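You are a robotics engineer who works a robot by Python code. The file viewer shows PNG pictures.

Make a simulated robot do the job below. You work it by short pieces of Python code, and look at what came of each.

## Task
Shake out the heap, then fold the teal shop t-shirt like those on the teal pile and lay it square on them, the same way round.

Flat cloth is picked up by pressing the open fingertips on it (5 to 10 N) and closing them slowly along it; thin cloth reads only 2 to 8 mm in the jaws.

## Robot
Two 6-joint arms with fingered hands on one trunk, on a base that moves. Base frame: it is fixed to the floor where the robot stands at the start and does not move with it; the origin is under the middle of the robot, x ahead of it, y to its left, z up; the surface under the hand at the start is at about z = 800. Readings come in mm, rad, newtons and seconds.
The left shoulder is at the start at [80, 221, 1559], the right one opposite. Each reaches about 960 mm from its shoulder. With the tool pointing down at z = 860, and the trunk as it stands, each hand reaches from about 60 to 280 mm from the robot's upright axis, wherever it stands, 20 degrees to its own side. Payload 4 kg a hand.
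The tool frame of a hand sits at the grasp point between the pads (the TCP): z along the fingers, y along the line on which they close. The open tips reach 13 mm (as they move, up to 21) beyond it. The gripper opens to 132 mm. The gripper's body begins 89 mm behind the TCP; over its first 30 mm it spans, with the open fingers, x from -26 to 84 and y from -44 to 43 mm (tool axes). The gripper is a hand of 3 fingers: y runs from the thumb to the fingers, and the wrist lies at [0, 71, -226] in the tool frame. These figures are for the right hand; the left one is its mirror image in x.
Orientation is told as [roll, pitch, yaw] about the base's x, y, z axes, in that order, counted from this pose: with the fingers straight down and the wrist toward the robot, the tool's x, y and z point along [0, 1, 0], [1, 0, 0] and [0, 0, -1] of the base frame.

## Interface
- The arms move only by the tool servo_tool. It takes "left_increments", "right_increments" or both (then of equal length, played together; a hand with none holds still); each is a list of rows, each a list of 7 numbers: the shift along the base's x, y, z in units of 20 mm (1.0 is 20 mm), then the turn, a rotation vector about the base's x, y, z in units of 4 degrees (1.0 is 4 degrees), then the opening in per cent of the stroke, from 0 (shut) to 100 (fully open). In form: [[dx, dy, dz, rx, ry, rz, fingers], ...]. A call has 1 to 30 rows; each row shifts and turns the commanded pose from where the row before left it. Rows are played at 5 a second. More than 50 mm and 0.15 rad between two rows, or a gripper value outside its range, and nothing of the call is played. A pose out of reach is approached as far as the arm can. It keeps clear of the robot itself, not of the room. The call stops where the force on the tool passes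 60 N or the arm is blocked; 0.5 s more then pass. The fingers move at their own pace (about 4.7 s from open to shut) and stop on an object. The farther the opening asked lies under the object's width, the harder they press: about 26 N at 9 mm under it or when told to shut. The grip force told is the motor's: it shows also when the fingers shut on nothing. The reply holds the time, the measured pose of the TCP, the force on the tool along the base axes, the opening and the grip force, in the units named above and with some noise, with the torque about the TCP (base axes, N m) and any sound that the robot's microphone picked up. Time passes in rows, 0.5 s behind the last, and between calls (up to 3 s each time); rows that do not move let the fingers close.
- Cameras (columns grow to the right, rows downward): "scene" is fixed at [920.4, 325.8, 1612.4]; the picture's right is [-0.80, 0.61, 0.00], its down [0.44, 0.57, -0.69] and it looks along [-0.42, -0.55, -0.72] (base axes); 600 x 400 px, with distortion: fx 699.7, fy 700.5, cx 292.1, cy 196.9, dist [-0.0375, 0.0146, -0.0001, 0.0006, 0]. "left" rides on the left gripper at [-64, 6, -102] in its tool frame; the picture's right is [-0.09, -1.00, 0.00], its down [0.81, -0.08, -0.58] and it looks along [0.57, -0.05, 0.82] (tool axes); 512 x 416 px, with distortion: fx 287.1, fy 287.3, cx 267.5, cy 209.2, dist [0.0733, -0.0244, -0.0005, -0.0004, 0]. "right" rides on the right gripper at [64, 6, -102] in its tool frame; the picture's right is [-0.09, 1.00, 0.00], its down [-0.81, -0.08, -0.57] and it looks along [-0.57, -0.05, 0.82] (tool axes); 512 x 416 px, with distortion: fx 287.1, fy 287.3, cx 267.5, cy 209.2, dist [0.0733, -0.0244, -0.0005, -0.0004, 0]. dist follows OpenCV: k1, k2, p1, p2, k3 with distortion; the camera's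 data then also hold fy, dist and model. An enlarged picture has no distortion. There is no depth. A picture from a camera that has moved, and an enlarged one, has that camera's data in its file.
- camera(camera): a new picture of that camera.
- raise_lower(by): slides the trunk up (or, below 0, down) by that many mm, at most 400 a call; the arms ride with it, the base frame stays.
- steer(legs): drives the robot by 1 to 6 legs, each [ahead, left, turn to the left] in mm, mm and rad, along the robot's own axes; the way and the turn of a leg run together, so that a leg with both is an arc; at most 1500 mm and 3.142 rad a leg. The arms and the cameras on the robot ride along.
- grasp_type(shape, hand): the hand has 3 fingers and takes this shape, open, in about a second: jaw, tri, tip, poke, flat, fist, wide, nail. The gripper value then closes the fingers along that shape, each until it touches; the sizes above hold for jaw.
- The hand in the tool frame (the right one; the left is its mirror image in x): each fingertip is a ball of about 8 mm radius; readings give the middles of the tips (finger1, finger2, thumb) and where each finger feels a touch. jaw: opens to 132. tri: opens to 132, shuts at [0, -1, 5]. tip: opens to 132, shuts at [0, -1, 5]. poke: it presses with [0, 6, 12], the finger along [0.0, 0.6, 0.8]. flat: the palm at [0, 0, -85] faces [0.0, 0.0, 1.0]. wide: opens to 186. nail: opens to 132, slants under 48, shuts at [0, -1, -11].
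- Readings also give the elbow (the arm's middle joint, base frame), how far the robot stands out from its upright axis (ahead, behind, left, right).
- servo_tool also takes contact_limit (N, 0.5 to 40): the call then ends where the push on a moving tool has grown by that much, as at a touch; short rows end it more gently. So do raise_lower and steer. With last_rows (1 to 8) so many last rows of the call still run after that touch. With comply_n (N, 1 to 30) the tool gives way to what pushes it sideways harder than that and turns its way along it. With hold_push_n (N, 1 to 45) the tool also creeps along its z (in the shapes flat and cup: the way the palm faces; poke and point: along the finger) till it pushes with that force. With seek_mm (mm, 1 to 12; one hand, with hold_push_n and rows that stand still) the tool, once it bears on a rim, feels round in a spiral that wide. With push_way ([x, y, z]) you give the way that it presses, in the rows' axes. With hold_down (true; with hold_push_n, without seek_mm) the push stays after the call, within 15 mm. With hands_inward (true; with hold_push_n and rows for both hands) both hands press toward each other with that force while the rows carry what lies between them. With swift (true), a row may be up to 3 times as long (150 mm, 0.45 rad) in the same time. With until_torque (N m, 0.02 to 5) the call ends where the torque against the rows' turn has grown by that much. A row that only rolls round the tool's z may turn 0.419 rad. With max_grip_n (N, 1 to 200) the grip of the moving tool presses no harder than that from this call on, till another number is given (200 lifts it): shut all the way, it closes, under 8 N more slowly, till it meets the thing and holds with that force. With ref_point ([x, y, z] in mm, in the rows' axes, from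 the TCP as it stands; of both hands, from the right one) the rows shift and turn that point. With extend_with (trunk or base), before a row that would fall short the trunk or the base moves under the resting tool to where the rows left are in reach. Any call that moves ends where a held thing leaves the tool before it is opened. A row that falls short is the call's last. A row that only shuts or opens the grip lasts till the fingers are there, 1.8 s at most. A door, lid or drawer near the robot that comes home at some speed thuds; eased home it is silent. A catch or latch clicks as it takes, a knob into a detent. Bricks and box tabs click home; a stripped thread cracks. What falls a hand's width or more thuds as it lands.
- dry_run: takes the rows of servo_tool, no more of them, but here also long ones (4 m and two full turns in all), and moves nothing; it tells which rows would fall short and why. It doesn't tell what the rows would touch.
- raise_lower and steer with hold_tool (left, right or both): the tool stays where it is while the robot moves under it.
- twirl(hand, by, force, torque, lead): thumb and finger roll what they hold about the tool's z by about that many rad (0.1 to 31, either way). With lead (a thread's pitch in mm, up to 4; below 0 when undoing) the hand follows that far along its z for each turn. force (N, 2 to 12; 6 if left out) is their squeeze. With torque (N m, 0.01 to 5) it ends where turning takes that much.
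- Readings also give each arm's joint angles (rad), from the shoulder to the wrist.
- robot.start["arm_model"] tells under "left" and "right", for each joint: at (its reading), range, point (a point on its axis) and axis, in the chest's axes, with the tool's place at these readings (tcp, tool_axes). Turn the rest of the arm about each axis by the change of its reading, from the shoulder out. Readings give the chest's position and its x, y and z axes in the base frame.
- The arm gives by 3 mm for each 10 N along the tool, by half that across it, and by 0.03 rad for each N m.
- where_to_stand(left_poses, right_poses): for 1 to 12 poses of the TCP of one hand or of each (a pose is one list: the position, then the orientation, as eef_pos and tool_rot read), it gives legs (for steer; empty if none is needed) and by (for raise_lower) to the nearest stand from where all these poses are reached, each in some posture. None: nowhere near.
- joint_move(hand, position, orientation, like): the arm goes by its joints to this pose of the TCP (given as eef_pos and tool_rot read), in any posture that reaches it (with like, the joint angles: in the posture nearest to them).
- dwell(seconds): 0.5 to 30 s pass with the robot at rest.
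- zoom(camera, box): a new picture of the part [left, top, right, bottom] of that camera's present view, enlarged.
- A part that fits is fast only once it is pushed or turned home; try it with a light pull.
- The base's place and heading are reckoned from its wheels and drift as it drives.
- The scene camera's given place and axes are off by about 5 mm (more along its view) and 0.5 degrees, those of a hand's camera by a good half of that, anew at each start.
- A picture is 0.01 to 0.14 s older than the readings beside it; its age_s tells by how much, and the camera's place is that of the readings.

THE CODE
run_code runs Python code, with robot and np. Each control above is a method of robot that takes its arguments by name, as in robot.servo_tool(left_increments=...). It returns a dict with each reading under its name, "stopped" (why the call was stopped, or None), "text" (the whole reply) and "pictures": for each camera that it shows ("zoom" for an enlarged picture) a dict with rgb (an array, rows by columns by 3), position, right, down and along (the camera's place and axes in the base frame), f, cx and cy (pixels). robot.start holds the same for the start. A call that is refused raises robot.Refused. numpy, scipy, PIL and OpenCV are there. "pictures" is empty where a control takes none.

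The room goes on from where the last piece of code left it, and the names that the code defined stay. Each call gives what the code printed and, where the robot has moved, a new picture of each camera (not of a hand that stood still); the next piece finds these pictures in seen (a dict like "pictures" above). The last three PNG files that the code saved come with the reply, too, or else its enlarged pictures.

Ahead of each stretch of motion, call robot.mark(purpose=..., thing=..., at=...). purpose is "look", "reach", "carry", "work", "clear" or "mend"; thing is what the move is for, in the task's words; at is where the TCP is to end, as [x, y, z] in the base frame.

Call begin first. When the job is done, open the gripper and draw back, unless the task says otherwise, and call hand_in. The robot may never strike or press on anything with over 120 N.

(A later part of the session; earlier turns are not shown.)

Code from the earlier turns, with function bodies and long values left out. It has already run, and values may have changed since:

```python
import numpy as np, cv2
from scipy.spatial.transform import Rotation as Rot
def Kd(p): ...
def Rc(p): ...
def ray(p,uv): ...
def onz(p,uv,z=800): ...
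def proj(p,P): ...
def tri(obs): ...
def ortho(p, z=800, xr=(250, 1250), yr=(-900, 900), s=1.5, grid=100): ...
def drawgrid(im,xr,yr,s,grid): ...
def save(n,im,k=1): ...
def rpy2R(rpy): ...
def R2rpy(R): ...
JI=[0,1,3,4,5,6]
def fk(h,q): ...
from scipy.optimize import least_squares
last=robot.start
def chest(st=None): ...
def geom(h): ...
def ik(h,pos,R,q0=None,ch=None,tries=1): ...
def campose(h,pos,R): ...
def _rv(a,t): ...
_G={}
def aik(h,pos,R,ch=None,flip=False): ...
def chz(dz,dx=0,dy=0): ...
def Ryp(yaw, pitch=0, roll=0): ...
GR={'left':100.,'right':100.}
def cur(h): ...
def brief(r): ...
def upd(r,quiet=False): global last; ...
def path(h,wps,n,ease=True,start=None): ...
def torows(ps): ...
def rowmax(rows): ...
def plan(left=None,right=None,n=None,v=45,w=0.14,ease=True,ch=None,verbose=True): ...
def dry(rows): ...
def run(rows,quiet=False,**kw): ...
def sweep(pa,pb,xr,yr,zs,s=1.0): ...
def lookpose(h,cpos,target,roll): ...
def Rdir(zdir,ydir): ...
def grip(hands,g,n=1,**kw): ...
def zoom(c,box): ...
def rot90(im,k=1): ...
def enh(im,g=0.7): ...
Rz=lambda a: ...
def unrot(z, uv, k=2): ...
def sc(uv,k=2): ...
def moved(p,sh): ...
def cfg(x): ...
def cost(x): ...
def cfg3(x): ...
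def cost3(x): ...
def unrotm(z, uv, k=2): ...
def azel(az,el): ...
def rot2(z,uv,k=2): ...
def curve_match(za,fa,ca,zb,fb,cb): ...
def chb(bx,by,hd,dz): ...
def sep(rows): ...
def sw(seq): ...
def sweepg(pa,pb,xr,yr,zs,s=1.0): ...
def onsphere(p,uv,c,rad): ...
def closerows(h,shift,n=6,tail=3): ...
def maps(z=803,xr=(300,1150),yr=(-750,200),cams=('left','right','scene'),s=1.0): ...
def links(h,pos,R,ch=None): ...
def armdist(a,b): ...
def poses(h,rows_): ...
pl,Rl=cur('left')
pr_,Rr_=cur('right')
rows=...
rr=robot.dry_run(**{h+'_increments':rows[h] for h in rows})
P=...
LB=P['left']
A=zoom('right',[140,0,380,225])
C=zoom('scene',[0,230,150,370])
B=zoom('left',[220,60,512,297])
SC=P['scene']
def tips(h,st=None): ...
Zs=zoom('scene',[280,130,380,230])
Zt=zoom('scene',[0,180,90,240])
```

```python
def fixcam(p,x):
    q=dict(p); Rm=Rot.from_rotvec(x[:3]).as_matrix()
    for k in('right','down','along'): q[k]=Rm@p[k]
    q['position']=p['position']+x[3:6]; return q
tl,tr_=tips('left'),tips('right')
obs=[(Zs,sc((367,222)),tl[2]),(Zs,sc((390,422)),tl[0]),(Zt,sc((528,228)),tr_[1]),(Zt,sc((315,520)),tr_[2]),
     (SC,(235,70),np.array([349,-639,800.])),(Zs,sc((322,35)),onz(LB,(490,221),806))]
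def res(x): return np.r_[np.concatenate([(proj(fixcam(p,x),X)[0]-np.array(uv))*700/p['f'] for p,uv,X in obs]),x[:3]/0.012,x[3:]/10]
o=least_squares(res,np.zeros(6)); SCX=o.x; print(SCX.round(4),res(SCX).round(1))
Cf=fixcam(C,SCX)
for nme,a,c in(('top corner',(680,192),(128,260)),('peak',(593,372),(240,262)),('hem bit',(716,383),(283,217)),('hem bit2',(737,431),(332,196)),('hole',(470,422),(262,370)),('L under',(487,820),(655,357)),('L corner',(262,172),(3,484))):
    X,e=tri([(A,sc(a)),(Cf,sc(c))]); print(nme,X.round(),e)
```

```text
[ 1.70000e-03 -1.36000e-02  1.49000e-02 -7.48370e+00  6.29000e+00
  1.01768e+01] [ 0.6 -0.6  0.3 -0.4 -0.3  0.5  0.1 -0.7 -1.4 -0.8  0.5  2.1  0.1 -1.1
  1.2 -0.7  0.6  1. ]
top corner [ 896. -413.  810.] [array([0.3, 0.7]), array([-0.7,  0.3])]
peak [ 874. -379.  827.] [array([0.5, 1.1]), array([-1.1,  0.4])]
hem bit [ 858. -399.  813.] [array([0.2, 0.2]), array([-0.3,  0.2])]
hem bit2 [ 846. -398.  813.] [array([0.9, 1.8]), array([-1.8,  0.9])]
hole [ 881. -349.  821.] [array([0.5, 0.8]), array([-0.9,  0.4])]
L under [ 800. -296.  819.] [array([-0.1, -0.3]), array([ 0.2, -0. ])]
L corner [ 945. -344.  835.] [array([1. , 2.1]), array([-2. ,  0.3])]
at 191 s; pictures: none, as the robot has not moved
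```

```python
dzn=last['chest position'][2]-1558.6
def show(ch,items):
    for nme,h,p,R in items:
        m,q=aik(h,p,R,ch); print('  ',nme,h,round(float(m),2),q[JI].round(2))
for bx in(110,):
    ch=chb(bx,-221,0,dzn); print(bx)
    for z_ in(815,890):
        show(ch,[('hem',h,[x,y,z_],Ryp(yw,0)) for h,x,y,yw in(('left',398,-203,-3.1),('right',390,-378,-2.95),('right',390,-378,-2.7))])
        print(armdist(links('left',[398,-203,z_],Ryp(-3.1,0),ch)[1],links('right',[390,-378,z_],Ryp(-2.8,0),ch)[1]))
    show(ch,[('apex',h,[x,y,1040],Ryp(yw,pt)) for h,x,y,yw,pt in(('left',620,-207,-3.0,-0.2),('right',620,-425,-2.8,-0.2))])
for bx in(280,320):
    ch=chb(bx,-221,0,dzn); print(bx)
    show(ch,[('end',h,[x,y,835],Ryp(yw,pt)) for h,x,y,yw,pt in(('left',995,-215,-3.0,0),('left',995,-215,-3.0,-0.15),('right',995,-430,-2.85,0))])
    show(ch,[('crease',h,[x,y,820],Ryp(yw,pt)) for h,x,y,yw,pt in(('left',715,-215,-3.05,0),('right',715,-425,-2.85,0))])
```

```text
110
   hem left 0.52 [-0.98 -0.36  2.04 -0.6  -1.32 -2.08]
   hem right 0.09 [-0.37 -0.67  2.21 -0.15 -0.87 -2.91]
   hem right 0.12 [-0.24 -0.67  2.21  0.17 -0.87  2.88]
(175, 2, 2)
   hem left 0.32 [-0.98 -0.34  2.25 -0.58 -1.51 -2.2 ]
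   hem right 0.06 [-0.37 -0.67  2.43 -0.13 -1.08 -2.95]
   hem right 0.08 [-0.24 -0.67  2.43  0.14 -1.08  2.92]
(175, 2, 2)
   apex left 0.4 [-0.6   0.18  2.13 -0.54 -1.56 -2.6 ]
   apex right 0.16 [ 0.02  0.04  2.32  0.23 -1.5   2.84]
280
   end left 0.2 [-0.38  0.71  0.71 -0.44 -0.85 -2.43]
   end left 0.39 [-0.4   0.59  0.9  -0.55 -0.79 -2.34]
   end right 0.26 [ 0.02  0.54  1.02  0.25 -0.9   2.75]
   crease left 0.66 [-0.66 -0.06  1.79 -0.49 -1.22 -2.34]
   crease right 0.21 [ 0.01 -0.25  1.97  0.22 -1.06  2.8 ]
320
   end left 0.51 [-0.4   0.55  0.99 -0.42 -0.97 -2.46]
   end left 0.63 [-0.43  0.45  1.12 -0.53 -0.88 -2.37]
   end right 0.23 [ 0.02  0.4   1.23  0.24 -0.98  2.77]
   crease left 0.69 [-0.74 -0.14  1.87 -0.52 -1.26 -2.27]
   crease right 0.22 [ 0.01 -0.36  2.06  0.23 -1.03  2.79]
at 191 s; pictures: none, as the robot has not moved
```

```python
robot.mark(purpose='reach',thing="the t-shirt's hem corners",at=[398,-203,890])
r=robot.steer(legs=[[-125,92,0]]); upd(r)
Rt=Ryp(3.05,0); m,q=aik('left',[400,-200,895],Rt); print(m,q)
try:
    r=robot.joint_move(hand='left',position=[400,-200,895],orientation=[float(a) for a in R2rpy(Rt)],like=[float(a) for a in q]); upd(r); print(r['left_joint angles'])
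except robot.Refused as e: print('refused',e)
```

```text
t 193.3 stopped None
  left [355.8, -138.1, 928.6] [-0.309, -0.012, 1.216] F [1.6, 0.1, 0.1] w 36.8 gf 0.2
  right [706.9, -277.2, 960.1] [0.309, 0.173, -2.073] F [0.1, 0.3, 0.8] w 35.5 gf 0.1
  base [108.7, -121.7, 0.002] chest [110.7, -126.2, 1403.8]
   stops so far: 1
0.46449879201751454 [-1.10502626 -0.12633407  0.          2.07989954 -0.57806666 -1.54263121
 -2.2373639 ]
t 198.5 stopped None
  left [400.1, -200.5, 894.9] [-0.004, 0.0, 3.051] F [0.4, 0.1, -0.6] w 36.8 gf 0.2
  right [706.2, -277.4, 960.5] [0.309, 0.174, -2.073] F [0.2, 0.4, 0.2] w 35.5 gf 0.2
  base [108.8, -121.7, 0.002] chest [110.4, -126.5, 1403.8]
   stops so far: 1
[-1.122, -0.126, 0.0, 2.084, -0.586, -1.553, -2.225]
at 198 s; pictures: scene, right, left
```

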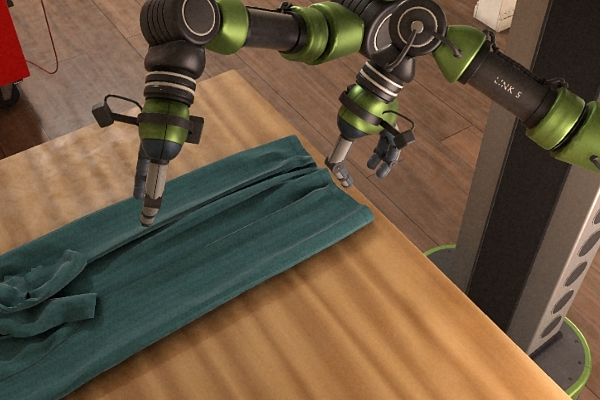

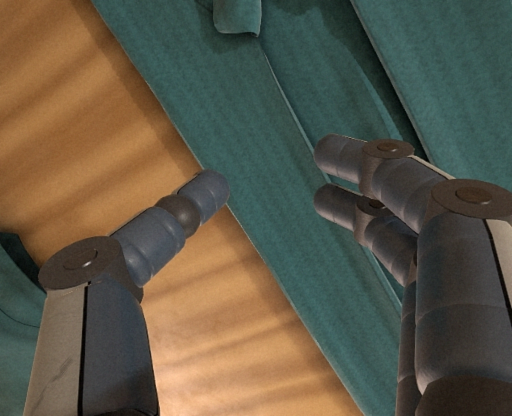

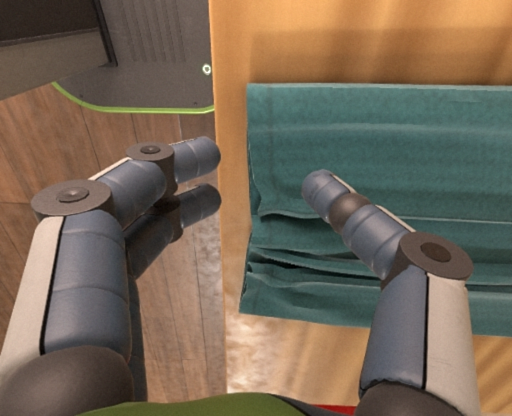

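```python
LH=robot.camera(camera='left')['pictures']['left']
print(onz(LH,[(248,85),(252,150),(246,265),(241,311),(500,87),(370,325)],805).round().tolist(),'edge',onz(LH,[(211,20),(224,400)],800).round().tolist())
rows=plan(right=[([540,-370,905],Ryp(-2.6,-0.1),28,0.5),([392,-385,885],Ryp(-2.98,0),28,1)],v=42,w=0.12)
rr=robot.dry_run(right_increments=rows['right']); print(rr['text'])
if 'every row' in rr['text']:
    r=run(rows); P=maps(805,(300,700),(-550,-50),s=0.6,cams=('left','right'))
```

```text
[[388.0, -177.0, 805.0], [389.0, -220.0, 805.0], [380.0, -335.0, 805.0], [372.0, -404.0, 805.0], [542.0, -180.0, 805.0], [514.0, -428.0, 805.0]] edge [[368.0, -145.0, 800.0], [336.0, -622.0, 800.0]]
right n 13 max [39.68  0.1 ] min margin 0.15 at 12 end 0.15
right hand would fall short: row 10, 11, 12, 13 (row 10: the arm would meet the robot's body; short by 27.0 mm and 0.07 rad; no clear posture reaches the last pose from here; it does with the base -71.0 mm ahead and 71.0 to the left; it does with the tool turned by [-0.262, -0.035, 0.0] rad about the base axes; with extend_with the robot looks for a place from which the rows are in reach)
right fingertips at the last pose, as now bent (base frame): [[368.0, -401.0, 879.0], [364.0, -377.0, 879.0], [418.0, -380.0, 881.0]]
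at 198 s; pictures: scene
```

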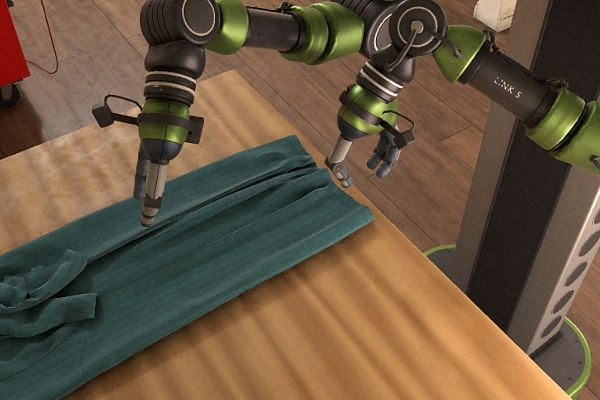

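```python
import time
P=maps(z=806,xr=(300,1150),yr=(-650,100),cams=('left','right','scene'),s=1.0)
save('m0',P['left']['rgb'],2); save('m1',P['right']['rgb'],2); save('m2',P['scene']['rgb'],2)
print(GR)
```

```text
{'left': 28.0, 'right': 28.0}
at 198 s; pictures: m0.png, m1.png, m2.png
```

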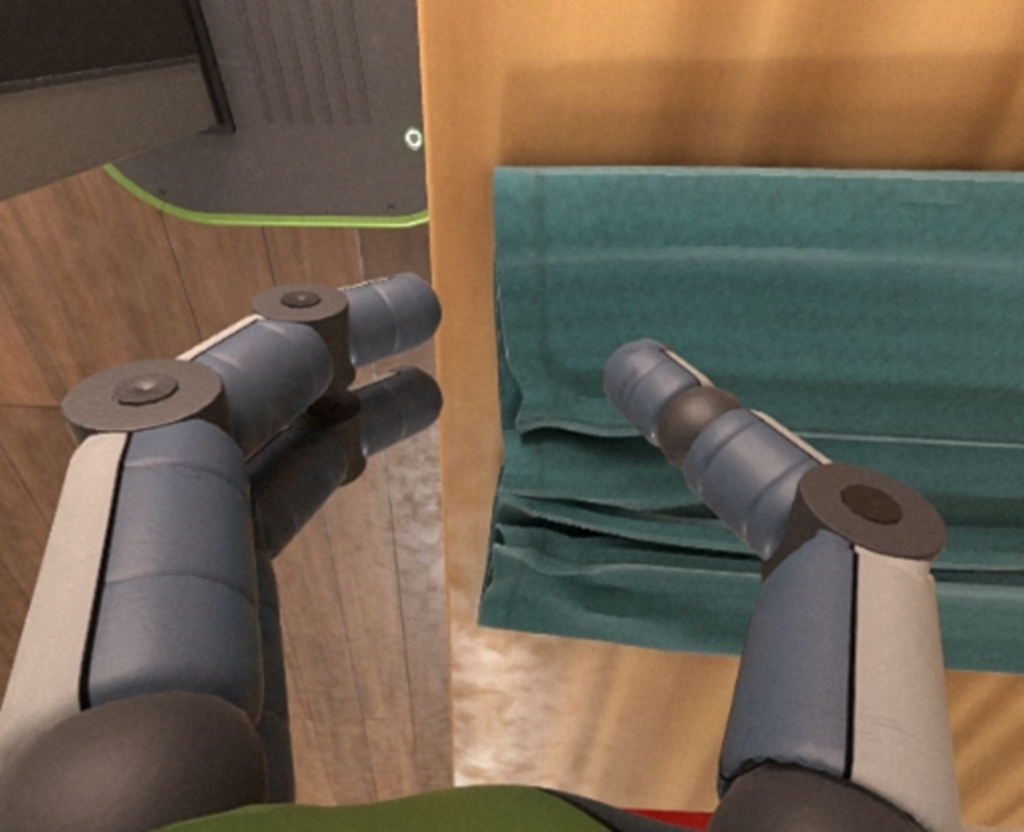

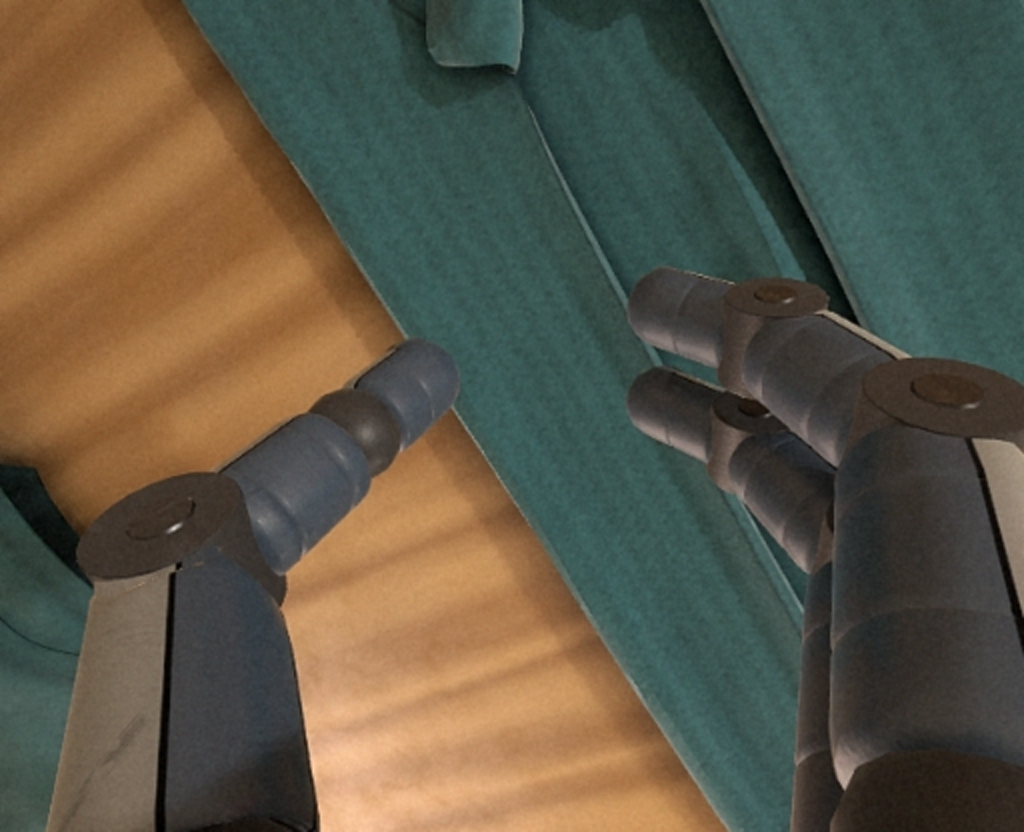

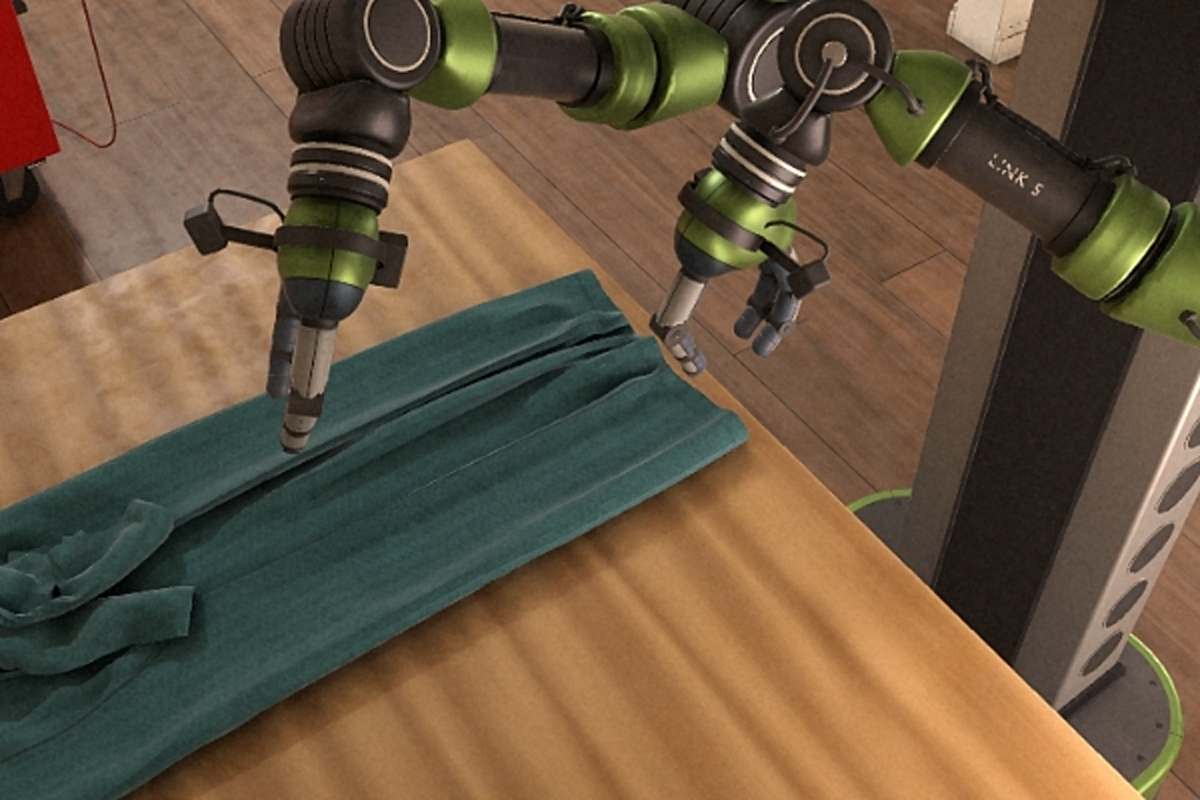

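```python
save('m0',ortho(P['left'],806,(330,560),(-480,-130),0.4,50))
save('m1',ortho(fixcam(P['scene'],SCX),806,(300,1000),(-600,-50),0.7,50))
save('m2',ortho(P['right'],806,(500,1000),(-600,-50),0.7,50))
for yaw in (-2.98,-2.8,-2.6,-2.4):
  for pitch in (0,-0.1,0.1):
    R=Ryp(yaw,pitch)
    rows=plan(right=[((392,-380,880),R,26),((388,-378,820),R,26)],verbose=False)
    d=robot.dry_run(right_increments=rows['right'])
    m,q=aik('right',(388,-378,820),R)
    print(yaw,pitch,round(m,2),np.round(q,2),d['text'][:260].replace('\n',' '))
```

```text
-2.98 0 0.33 [ 0.31 -0.67  0.    2.23  0.36 -0.95  2.56] right hand would fall short: row 9, 10, 11, 12, 13, 15, 16 (row 9: the arm would meet the robot's body; short by 12.0 mm and 0.035 rad; no clear posture reaches the last pose from here; it does with the base -71.0 mm ahead and 71.0 to the left; it does with th
-2.98 -0.1 0.34 [ 0.36 -0.73  0.    2.23  0.49 -0.84  2.41] right hand would fall short: row 8, 9, 10, 11, 12, 13, 15, 16 (row 8: the arm would meet the robot's body; short by 4.0 mm and 0.017 rad; no clear posture reaches the last pose from here; it does with the base 100.0 mm ahead and 0.0 to the left; it does with t
-2.98 0.1 0.34 [ 0.27 -0.61  0.    2.22  0.28 -1.08  2.66] right hand would fall short: row 10, 11, 12 (row 10: the arm would meet the robot's body; short by 12.0 mm and 0.035 rad; the last pose is in reach with the trunk moved by 150.0 mm; with extend_with the robot looks for a place from which the rows are in reach)
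-2.8 0 0.34 [ 0.38 -0.65  0.    2.22  0.5  -1.07  2.29] right hand would fall short: row 9, 10, 11, 12, 13, 15, 16, 17 (row 9: the arm would meet the robot's body; short by 21.0 mm and 0.052 rad; no clear posture reaches the last pose from here; it does with the base -71.0 mm ahead and 71.0 to the left; it does wit
-2.8 -0.1 0.34 [ 0.45 -0.7   0.    2.22  0.62 -0.98  2.13] right hand would fall short: row 8, 9, 10, 11, 12, 13, 14, 15, 16, 17 (row 8: the arm would meet the robot's body; short by 11.0 mm and 0.017 rad; no clear posture reaches the last pose from here; it does with the base 100.0 mm ahead and 0.0 to the left; it do
-2.8 0.1 0.36 [ 0.33 -0.59  0.    2.21  0.42 -1.18  2.41] right hand would fall short: row 9, 10, 11, 12, 13, 15, 16, 17 (row 9: the arm would meet the robot's body; short by 4.0 mm and 0.017 rad; no clear posture reaches the last pose from here; it does with the base -71.0 mm ahead and 71.0 to the left; it does with
-2.6 0 0.36 [ 0.44 -0.62  0.    2.21  0.6  -1.22  2.06] right hand would fall short: row 8, 9, 10, 11, 12, 13, 14, 15, 16, 17 (row 8: the arm would meet the robot's body; short by 3.0 mm and 0.0 rad; no clear posture reaches the last pose from here; it does with the base -71.0 mm ahead and 71.0 to the left; it does
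-2.6 -0.1 0.35 [ 0.51 -0.67  0.    2.21  0.71 -1.15  1.91] right hand would fall short: row 8, 9, 10, 11, 12, 13, 14, 15, 16, 17 (row 8: the arm would meet the robot's body; short by 16.0 mm and 0.017 rad; no clear posture reaches the last pose from here; it does with the base 100.0 mm ahead and 0.0 to the left; it do
-2.6 0.1 0.37 [ 0.39 -0.56  0.    2.19  0.53 -1.31  2.18] right hand would fall short: row 9, 10, 11, 12, 13, 14, 15, 16, 17 (row 9: the arm would meet the robot's body; short by 12.0 mm and 0.035 rad; no clear posture reaches the last pose from here; it does with the base 0.0 mm ahead and 100.0 to the left; it does 
-2.4 0 0.37 [ 0.48 -0.58  0.    2.19  0.66 -1.38  1.87] right hand would fall short: row 8, 9, 10, 11, 12, 13, 14, 15, 16, 17 (row 8: the arm would meet the robot's body; short by 7.0 mm and 0.017 rad; no clear posture reaches the last pose from here; it does with the base -71.0 mm ahead and 71.0 to the left; it do
-2.4 -0.1 0.37 [ 0.55 -0.63  0.    2.2   0.74 -1.32  1.73] right hand would fall short: row 8, 9, 10, 11, 12, 13, 14, 15, 16, 17 (row 8: the arm would meet the robot's body; short by 18.0 mm and 0.017 rad; no clear posture reaches the last pose from here; it does with the base 100.0 mm ahead and 0.0 to the left; it do
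-2.4 0.1 0.39 [ 0.43 -0.52  0.    2.17  0.6  -1.46  1.99] right hand would fall short: row 9, 10, 11, 12, 13, 14, 15, 16, 17 (row 9: the arm would meet the robot's body; short by 16.0 mm and 0.035 rad; the last pose is in reach with the trunk moved by 150.0 mm; with extend_with the robot looks for a place from which
at 198 s; pictures: scene, m0.png, m1.png, m2.png
```

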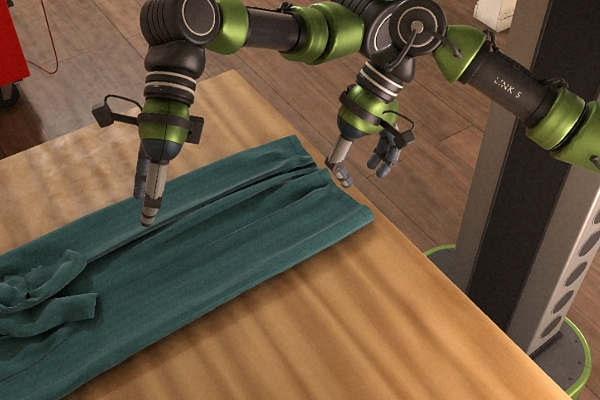

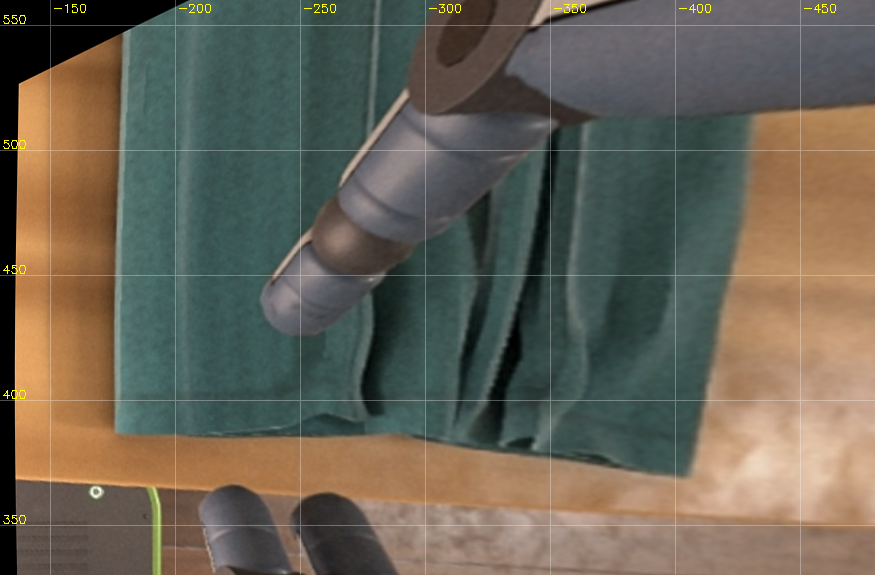

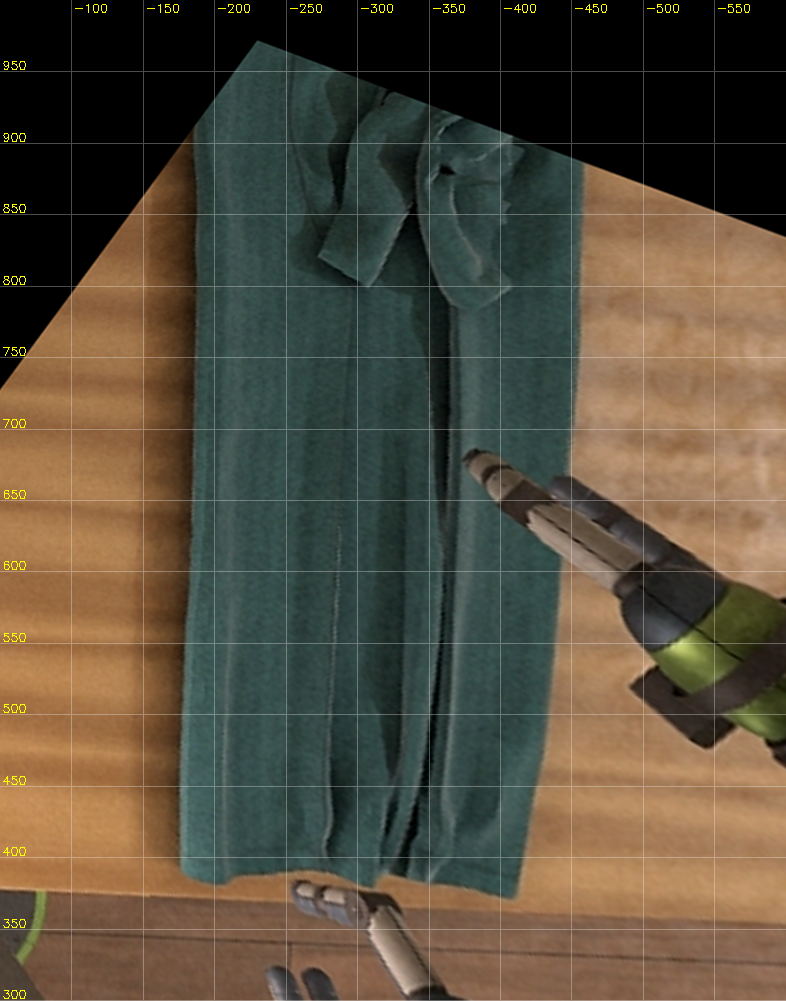

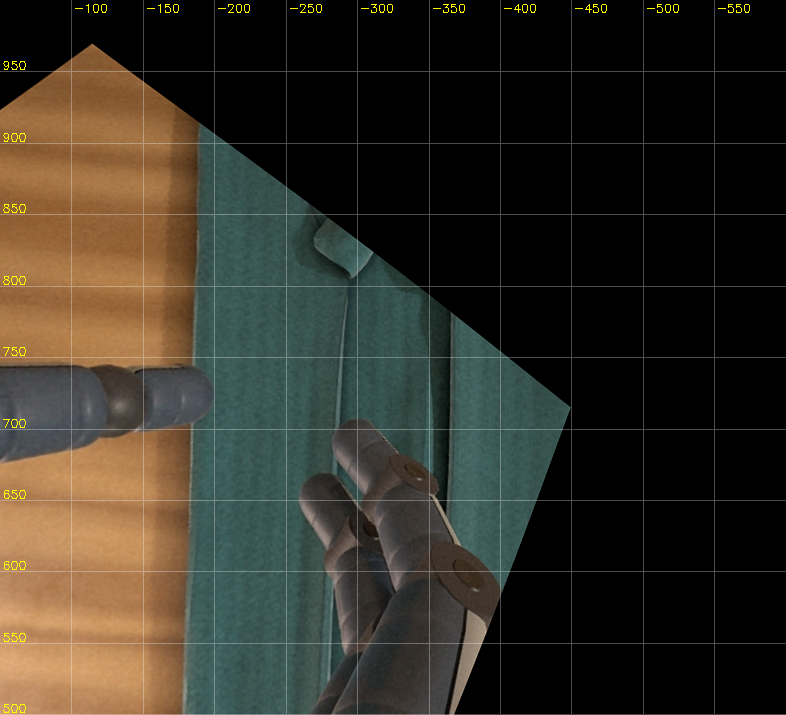

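```python
for back in (70,90,110):
  for roll in (0,0.08):
    RL=Ryp(3.10,-0.05,-roll); RR=Ryp(-3.02,-0.05,roll)
    b=np.array([back,0,0])
    rows=plan(left=[(np.array([398,-206,880])+b,RL,26,0.4),(np.array([398,-206,818])+b,RL,26,0.6),(np.array([470,-212,950])+b,RL,26,1)],
              right=[(np.array([388,-378,880])+b,RR,26,0.4),(np.array([388,-378,818])+b,RR,26,0.6),(np.array([470,-424,950])+b,RR,26,1)],n=28,verbose=False)
    d=robot.dry_run(left_increments=rows['left'],right_increments=rows['right'])
    print(back,roll,np.round(RL[:,2],2),np.round(RR[:,2],2),d['text'][:420].replace('\n',' '))
```

```text
70 0 [ 0.05  0.   -1.  ] [ 0.05  0.   -1.  ] every row is in reach left fingertips at the last pose, as now bent (base frame): [[514.0, -198.0, 944.0], [512.0, -222.0, 944.0], [567.0, -213.0, 947.0]] right fingertips at the last pose, as now bent (base frame): [[516.0, -439.0, 943.0], [513.0, -415.0, 942.0], [567.0, -420.0, 947.0]]
70 0.08 [ 0.05 -0.08 -1.  ] [ 0.05  0.08 -1.  ] right hand would fall short: row 9, 10, 11, 14, 15, 16 (row 9: the arm would meet the robot's body; short by 8.0 mm and 0.035 rad; another posture of the arm reaches the last pose; with extend_with the robot looks for a place from which the rows are in reach) left fingertips at the last pose, as now bent (base frame): [[514.0, -199.0, 943.0], [512.0, -223.0, 945.0], [567.0, -213.0, 948.0]] right fingertips at the las
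90 0 [ 0.05  0.   -1.  ] [ 0.05  0.   -1.  ] every row is in reach left fingertips at the last pose, as now bent (base frame): [[534.0, -198.0, 944.0], [532.0, -222.0, 944.0], [587.0, -213.0, 947.0]] right fingertips at the last pose, as now bent (base frame): [[536.0, -439.0, 943.0], [533.0, -415.0, 942.0], [587.0, -420.0, 947.0]]
90 0.08 [ 0.05 -0.08 -1.  ] [ 0.05  0.08 -1.  ] right hand would fall short: row 14, 15, 16 (row 14: the arm would meet the robot's body; short by 11.0 mm and 0.0 rad; another posture of the arm reaches the last pose; with extend_with the robot looks for a place from which the rows are in reach) left fingertips at the last pose, as now bent (base frame): [[534.0, -199.0, 943.0], [532.0, -223.0, 945.0], [587.0, -213.0, 948.0]] right fingertips at the last pose, as 
110 0 [ 0.05  0.   -1.  ] [ 0.05  0.   -1.  ] every row is in reach left fingertips at the last pose, as now bent (base frame): [[553.0, -198.0, 944.0], [552.0, -222.0, 944.0], [607.0, -213.0, 947.0]] right fingertips at the last pose, as now bent (base frame): [[556.0, -439.0, 943.0], [553.0, -415.0, 942.0], [607.0, -420.0, 947.0]]
110 0.08 [ 0.05 -0.08 -1.  ] [ 0.05  0.08 -1.  ] every row is in reach left fingertips at the last pose, as now bent (base frame): [[553.0, -199.0, 943.0], [552.0, -223.0, 945.0], [607.0, -213.0, 948.0]] right fingertips at the last pose, as now bent (base frame): [[556.0, -438.0, 941.0], [553.0, -414.0, 943.0], [607.0, -420.0, 947.0]]
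at 198 s; pictures: scene
```

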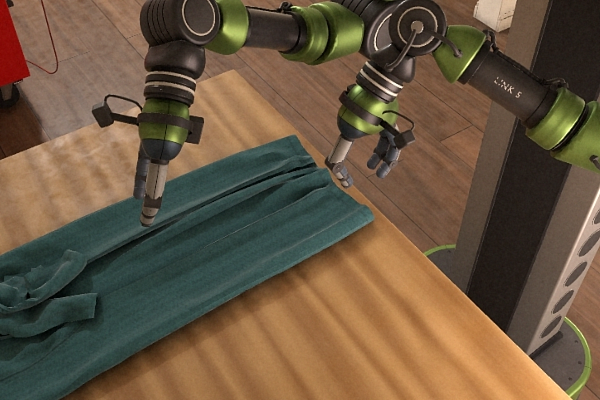

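```python
robot.mark(purpose='reach',thing='hem corners of the teal t-shirt',at=[388,-380,875])
r=robot.steer(legs=[[-85,0,0]],hold_tool='left'); upd(r)
RL=Ryp(3.12,-0.05); RR=Ryp(-3.02,-0.05)
rows=plan(left=[((398,-206,872),RL,25)],right=[((450,-366,900),Ryp(-2.85,-0.1),26),((388,-379,872),RR,25)])
d=robot.dry_run(left_increments=rows['left'],right_increments=rows['right']); print(d['text'][:300])
if 'every row' in d['text']:
    run(rows)
    PL=robot.camera(camera='left')['pictures']['left']; PR=robot.camera(camera='right')['pictures']['right']
    save('m0',ortho(PL,804,(330,500),(-330,-130),0.3,25)); save('m1',ortho(PR,804,(320,490),(-470,-270),0.3,25)); save('m2',PR['rgb'],2)
```

```text
t 200.9 stopped None
  left [401.8, -199.9, 894.8] [-0.002, -0.002, 3.053] F [0.4, -0.1, 0.1] w 36.8 gf 0.0
  right [622.8, -277.0, 960.2] [0.309, 0.174, -2.072] F [-0.3, -0.2, 0.5] w 35.5 gf 0.0
  base [22.9, -125.8, -0.002] chest [27.0, -126.7, 1403.8]
   stops so far: 1
left n 10 max [2.99 0.01] min margin 0.57 at 0 end 0.61
right n 10 max [38.07  0.12] min margin 0.21 at 9 end 0.21
every row is in reach
left fingertips at the last pose, as now bent (base frame): [[371.0, -193.0, 866.0], [370.0, -217.0, 866.0], [424.0, -206.0, 870.0]]
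right fingertips at the last pose, as now bent (base frame): [[363.0, -394.0, 865.0], [360.0, -370.0, 865.0], [414.0, -375.0, 869.0]]
t 203.4 stopped None
  left [397.2, -206.1, 872.2] [0.0, 0.049, 3.119] F [1.1, 0.3, 0.4] w 34.0 gf 0.0
  right [387.1, -379.2, 873.0] [0.005, 0.052, -3.021] F [0.3, 0.4, -0.3] w 32.4 gf 0.0
  base [23.0, -125.8, -0.002] chest [25.1, -126.6, 1403.8]
   left joints allow a turn about the tool's z of: [0.524, -0.873] | right joints allow a turn about the tool's z of: [0.0, -0.175] | stops so far: 1
at 203 s; pictures: scene, right, left, m0.png, m1.png, m2.png
```

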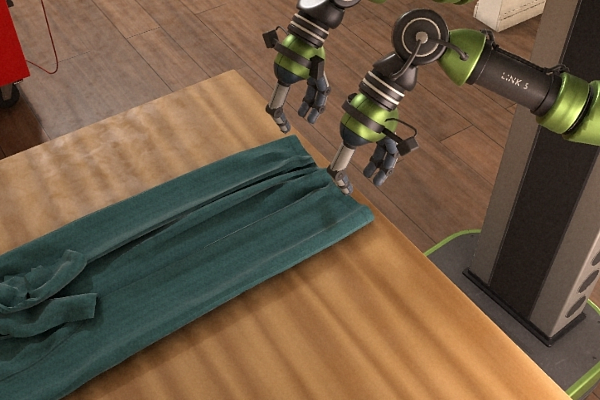

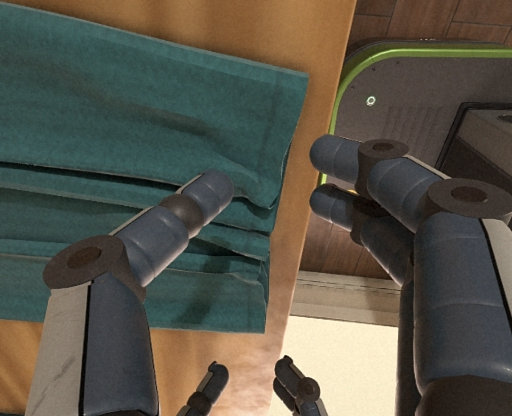

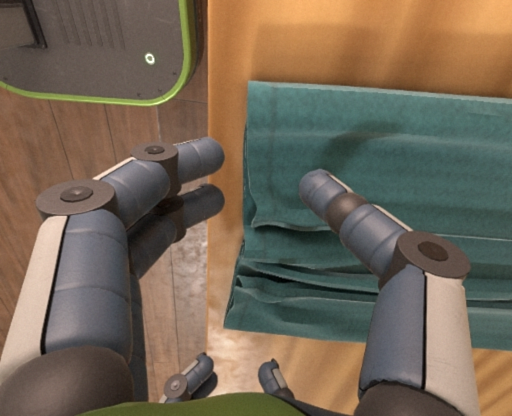

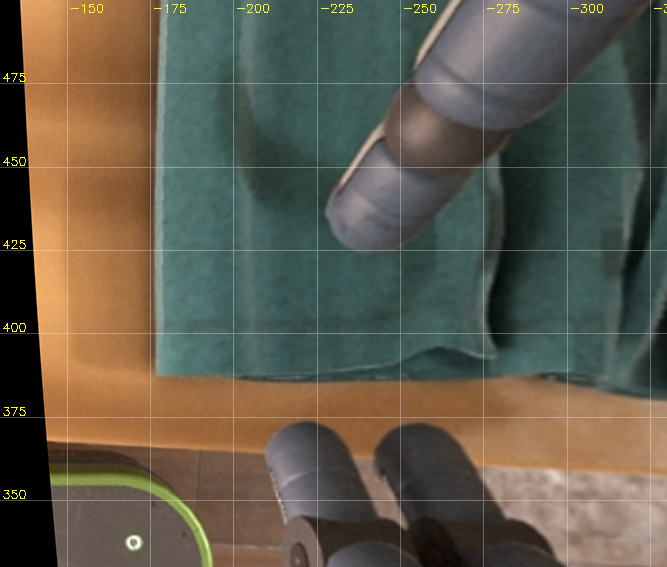

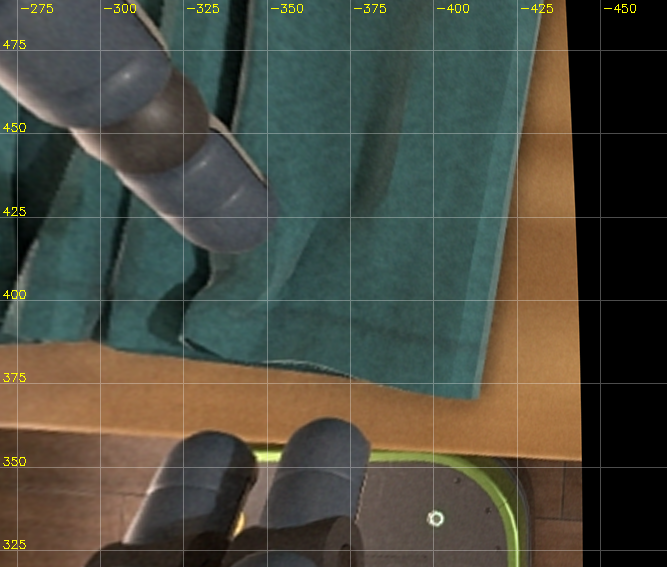

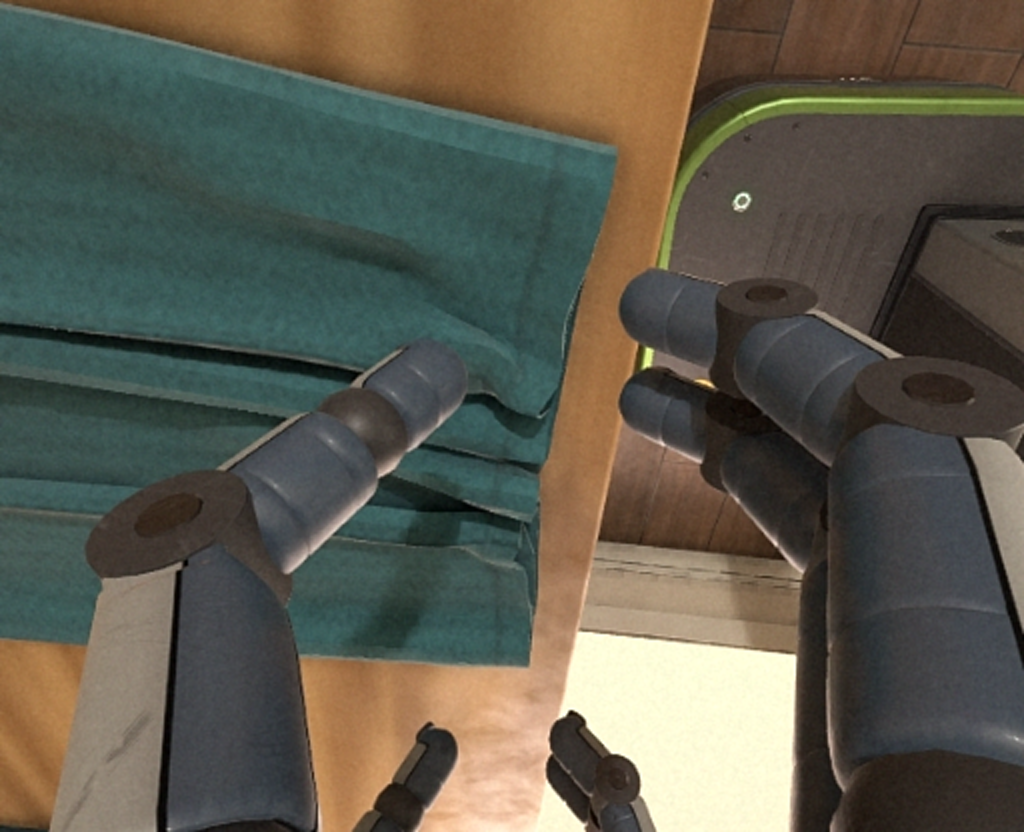

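```python
for (bx,x,z) in [(23,430,880),(23,520,940),(23,600,990),(283,860,990),(283,930,920),(283,995,835),(320,995,835)]:
    out=[]
    for pitch in (0,-0.15,-0.3,-0.45):
        ch=chb(bx,-126,0,-155)
        ml,ql=aik('left',(x,-212,z),Ryp(3.14,pitch),ch); mr,qr=aik('right',(x,-424,z),Ryp(-2.95,pitch),ch)
        out.append((pitch,round(ml,2),round(mr,2),round(qr[6],2)))
    print(bx,x,z,out)
print(_G['right']['rg'])
```

```text
23 430 880 [(0, np.float64(0.58), np.float64(0.38), np.float64(2.62)), (-0.15, np.float64(0.67), np.float64(0.37), np.float64(2.51)), (-0.3, np.float64(0.7), np.float64(0.36), np.float64(2.34)), (-0.45, np.float64(0.72), np.float64(0.38), np.float64(2.09))]
23 520 940 [(0, np.float64(0.51), np.float64(0.25), np.float64(2.75)), (-0.15, np.float64(0.57), np.float64(0.31), np.float64(2.69)), (-0.3, np.float64(0.65), np.float64(0.39), np.float64(2.61)), (-0.45, np.float64(0.72), np.float64(0.38), np.float64(2.47))]
23 600 990 [(0, np.float64(0.4), np.float64(0.19), np.float64(2.81)), (-0.15, np.float64(0.44), np.float64(0.22), np.float64(2.78)), (-0.3, np.float64(0.51), np.float64(0.28), np.float64(2.72)), (-0.45, np.float64(0.6), np.float64(0.36), np.float64(2.64))]
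283 860 990 [(0, np.float64(0.4), np.float64(0.19), np.float64(2.81)), (-0.15, np.float64(0.44), np.float64(0.22), np.float64(2.78)), (-0.3, np.float64(0.51), np.float64(0.28), np.float64(2.72)), (-0.45, np.float64(0.6), np.float64(0.36), np.float64(2.64))]
283 930 920 [(0, np.float64(0.45), np.float64(0.23), np.float64(2.77)), (-0.15, np.float64(0.51), np.float64(0.27), np.float64(2.73)), (-0.3, np.float64(0.6), np.float64(0.34), np.float64(2.66)), (-0.45, np.float64(0.74), np.float64(0.44), np.float64(2.56))]
283 995 835 [(0, np.float64(-0.08), np.float64(0.31), np.float64(2.69)), (-0.15, np.float64(0.11), np.float64(0.37), np.float64(2.63)), (-0.3, np.float64(0.24), np.float64(0.48), np.float64(2.53)), (-0.45, np.float64(0.31), np.float64(0.66), np.float64(2.34))]
320 995 835 [(0, np.float64(0.2), np.float64(0.3), np.float64(2.7)), (-0.15, np.float64(0.38), np.float64(0.36), np.float64(2.64)), (-0.3, np.float64(0.5), np.float64(0.47), np.float64(2.54)), (-0.45, np.float64(0.55), np.float64(0.64), np.float64(2.36))]
[[-1.8675   1.8675 ]
 [-1.15192  2.16421]
 [ 0.       0.     ]
 [ 0.03491  2.56563]
 [-2.86234  2.86234]
 [-2.00713  2.00713]
 [-3.00197  3.00197]]
at 203 s; pictures: none, as the robot has not moved
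```

```python
robot.mark(purpose='reach',thing='hem corners of the teal t-shirt',at=[400,-207,817])
RL=Ryp(3.13,-0.06); RR=Ryp(-2.99,-0.06)
rows=plan(left=[((400,-207,821),RL,25)],right=[((390,-382,821),RR,25)],n=4)
d=robot.dry_run(left_increments=rows['left'],right_increments=rows['right']); print(d['text'][:400])
if 'every row' in d['text']:
    run(rows,quiet=True)
    run({h:[[0,0,0,0,0,0,25.0]]*7 for h in('left','right')},hold_push_n=6)
    print([np.round(t) for t in tips('left')],[np.round(t) for t in tips('right')])
    PL=robot.camera(camera='left')['pictures']['left']; PR=robot.camera(camera='right')['pictures']['right']
    save('m0',PL['rgb'],2); save('m1',PR['rgb'],2)
```

```text
left n 4 max [1.709e+01 1.000e-02] min margin 0.63 at 0 end 0.74
right n 4 max [1.739e+01 1.000e-02] min margin 0.23 at 0 end 0.32
every row is in reach
left fingertips at the last pose, as now bent (base frame): [[375.0, -195.0, 815.0], [375.0, -219.0, 815.0], [426.0, -207.0, 819.0]]
right fingertips at the last pose, as now bent (base frame): [[367.0, -397.0, 813.0], [365.0, -373.0, 814.0], [415.0, -378.0, 818.0]]
t 206.6 stopped None
  left [400.0, -207.5, 815.9] [-0.002, 0.063, 3.128] F [-0.3, 1.1, 6.1] w 33.9 gf 0.0
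  right [390.6, -381.7, 816.1] [0.012, 0.058, -2.993] F [-1.3, -0.4, 5.7] w 32.4 gf 0.1
  base [22.9, -125.8, -0.002] chest [23.9, -126.0, 1403.8]
   left joints allow a turn about the tool's z of: [0.698, -1.222] | right joints allow a turn about the tool's z of: [0.175, 0.0] | stops so far: 1 | left_mean force: [0.04, 1.04, 4.22] | left_touch: [-, [12.0, 24.1, 13.4], -] | right_mean force: [-1.21, -0.68, 4.47] | right_touch: [[6.4, 24.5, 15.6], [-16.4, 24.0, 13.9], -]
[array([ 377., -195.,  810.]), array([ 376., -219.,  810.]), array([ 426., -208.,  814.])] [array([ 368., -398.,  810.]), array([ 364., -374.,  809.]), array([ 415., -378.,  814.])]
at 207 s; pictures: scene, right, left, m0.png, m1.png
```

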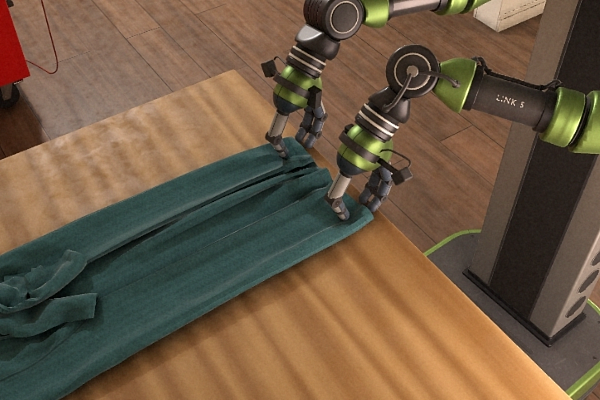

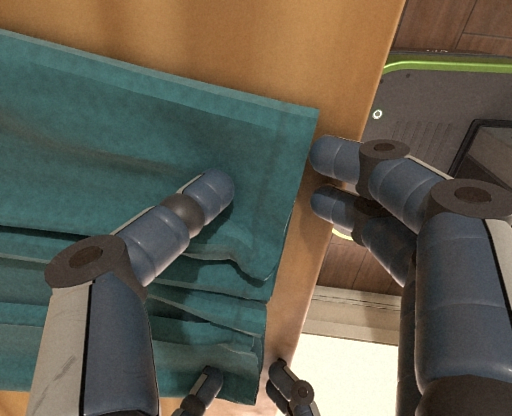

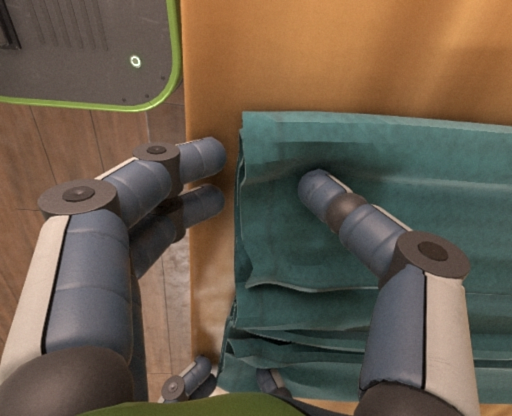

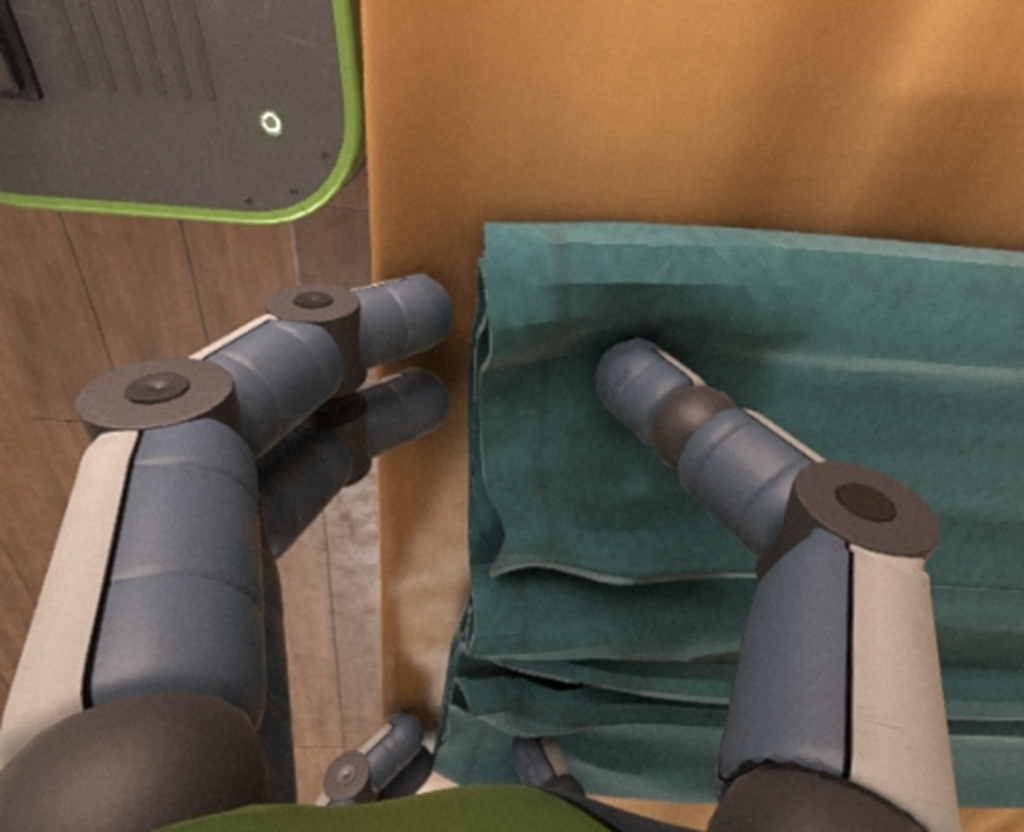

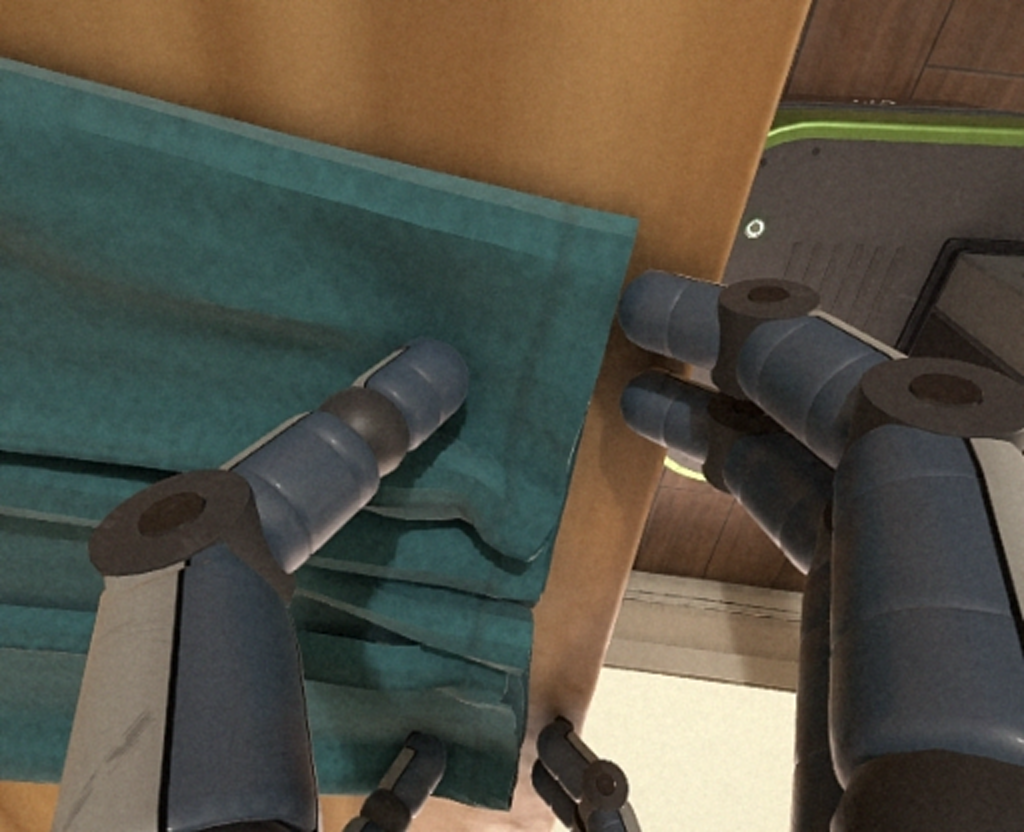

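```python
robot.mark(purpose='work',thing='pinch the hem corners of the teal t-shirt',at=[414,-207,813])
rows={'left':closerows('left',[14,0,0]),'right':closerows('right',[13.8,2.1,0])}
run(rows,hold_push_n=6)
PL=robot.camera(camera='left')['pictures']['left']; PR=robot.camera(camera='right')['pictures']['right']
save('m0',PL['rgb'],2); save('m1',PR['rgb'],2)
```

```text
t 209.2 stopped None
  left [413.5, -207.6, 812.9] [0.0, 0.061, 3.128] F [-1.2, 0.3, 6.3] w 9.8 gf 26.1
  right [403.6, -379.7, 811.9] [0.012, 0.056, -2.993] F [-2.7, -1.1, 6.3] w 13.3 gf 26.2
  base [22.9, -125.8, -0.002] chest [23.5, -126.4, 1403.8]
   left joints allow a turn about the tool's z of: [0.698, -1.222] | right joints allow a turn about the tool's z of: [0.175, -1.571] | stops so far: 1 | left_mean force: [-1.16, 0.4, 6.24] | left_touch: [[-12.1, 6.7, 12.7], -, -] | right_mean force: [-2.56, -0.89, 6.0] | right_touch: [[6.4, 7.5, 11.6], [-15.0, 6.5, 11.2], -]
at 209 s; pictures: scene, right, left, m0.png, m1.png
```

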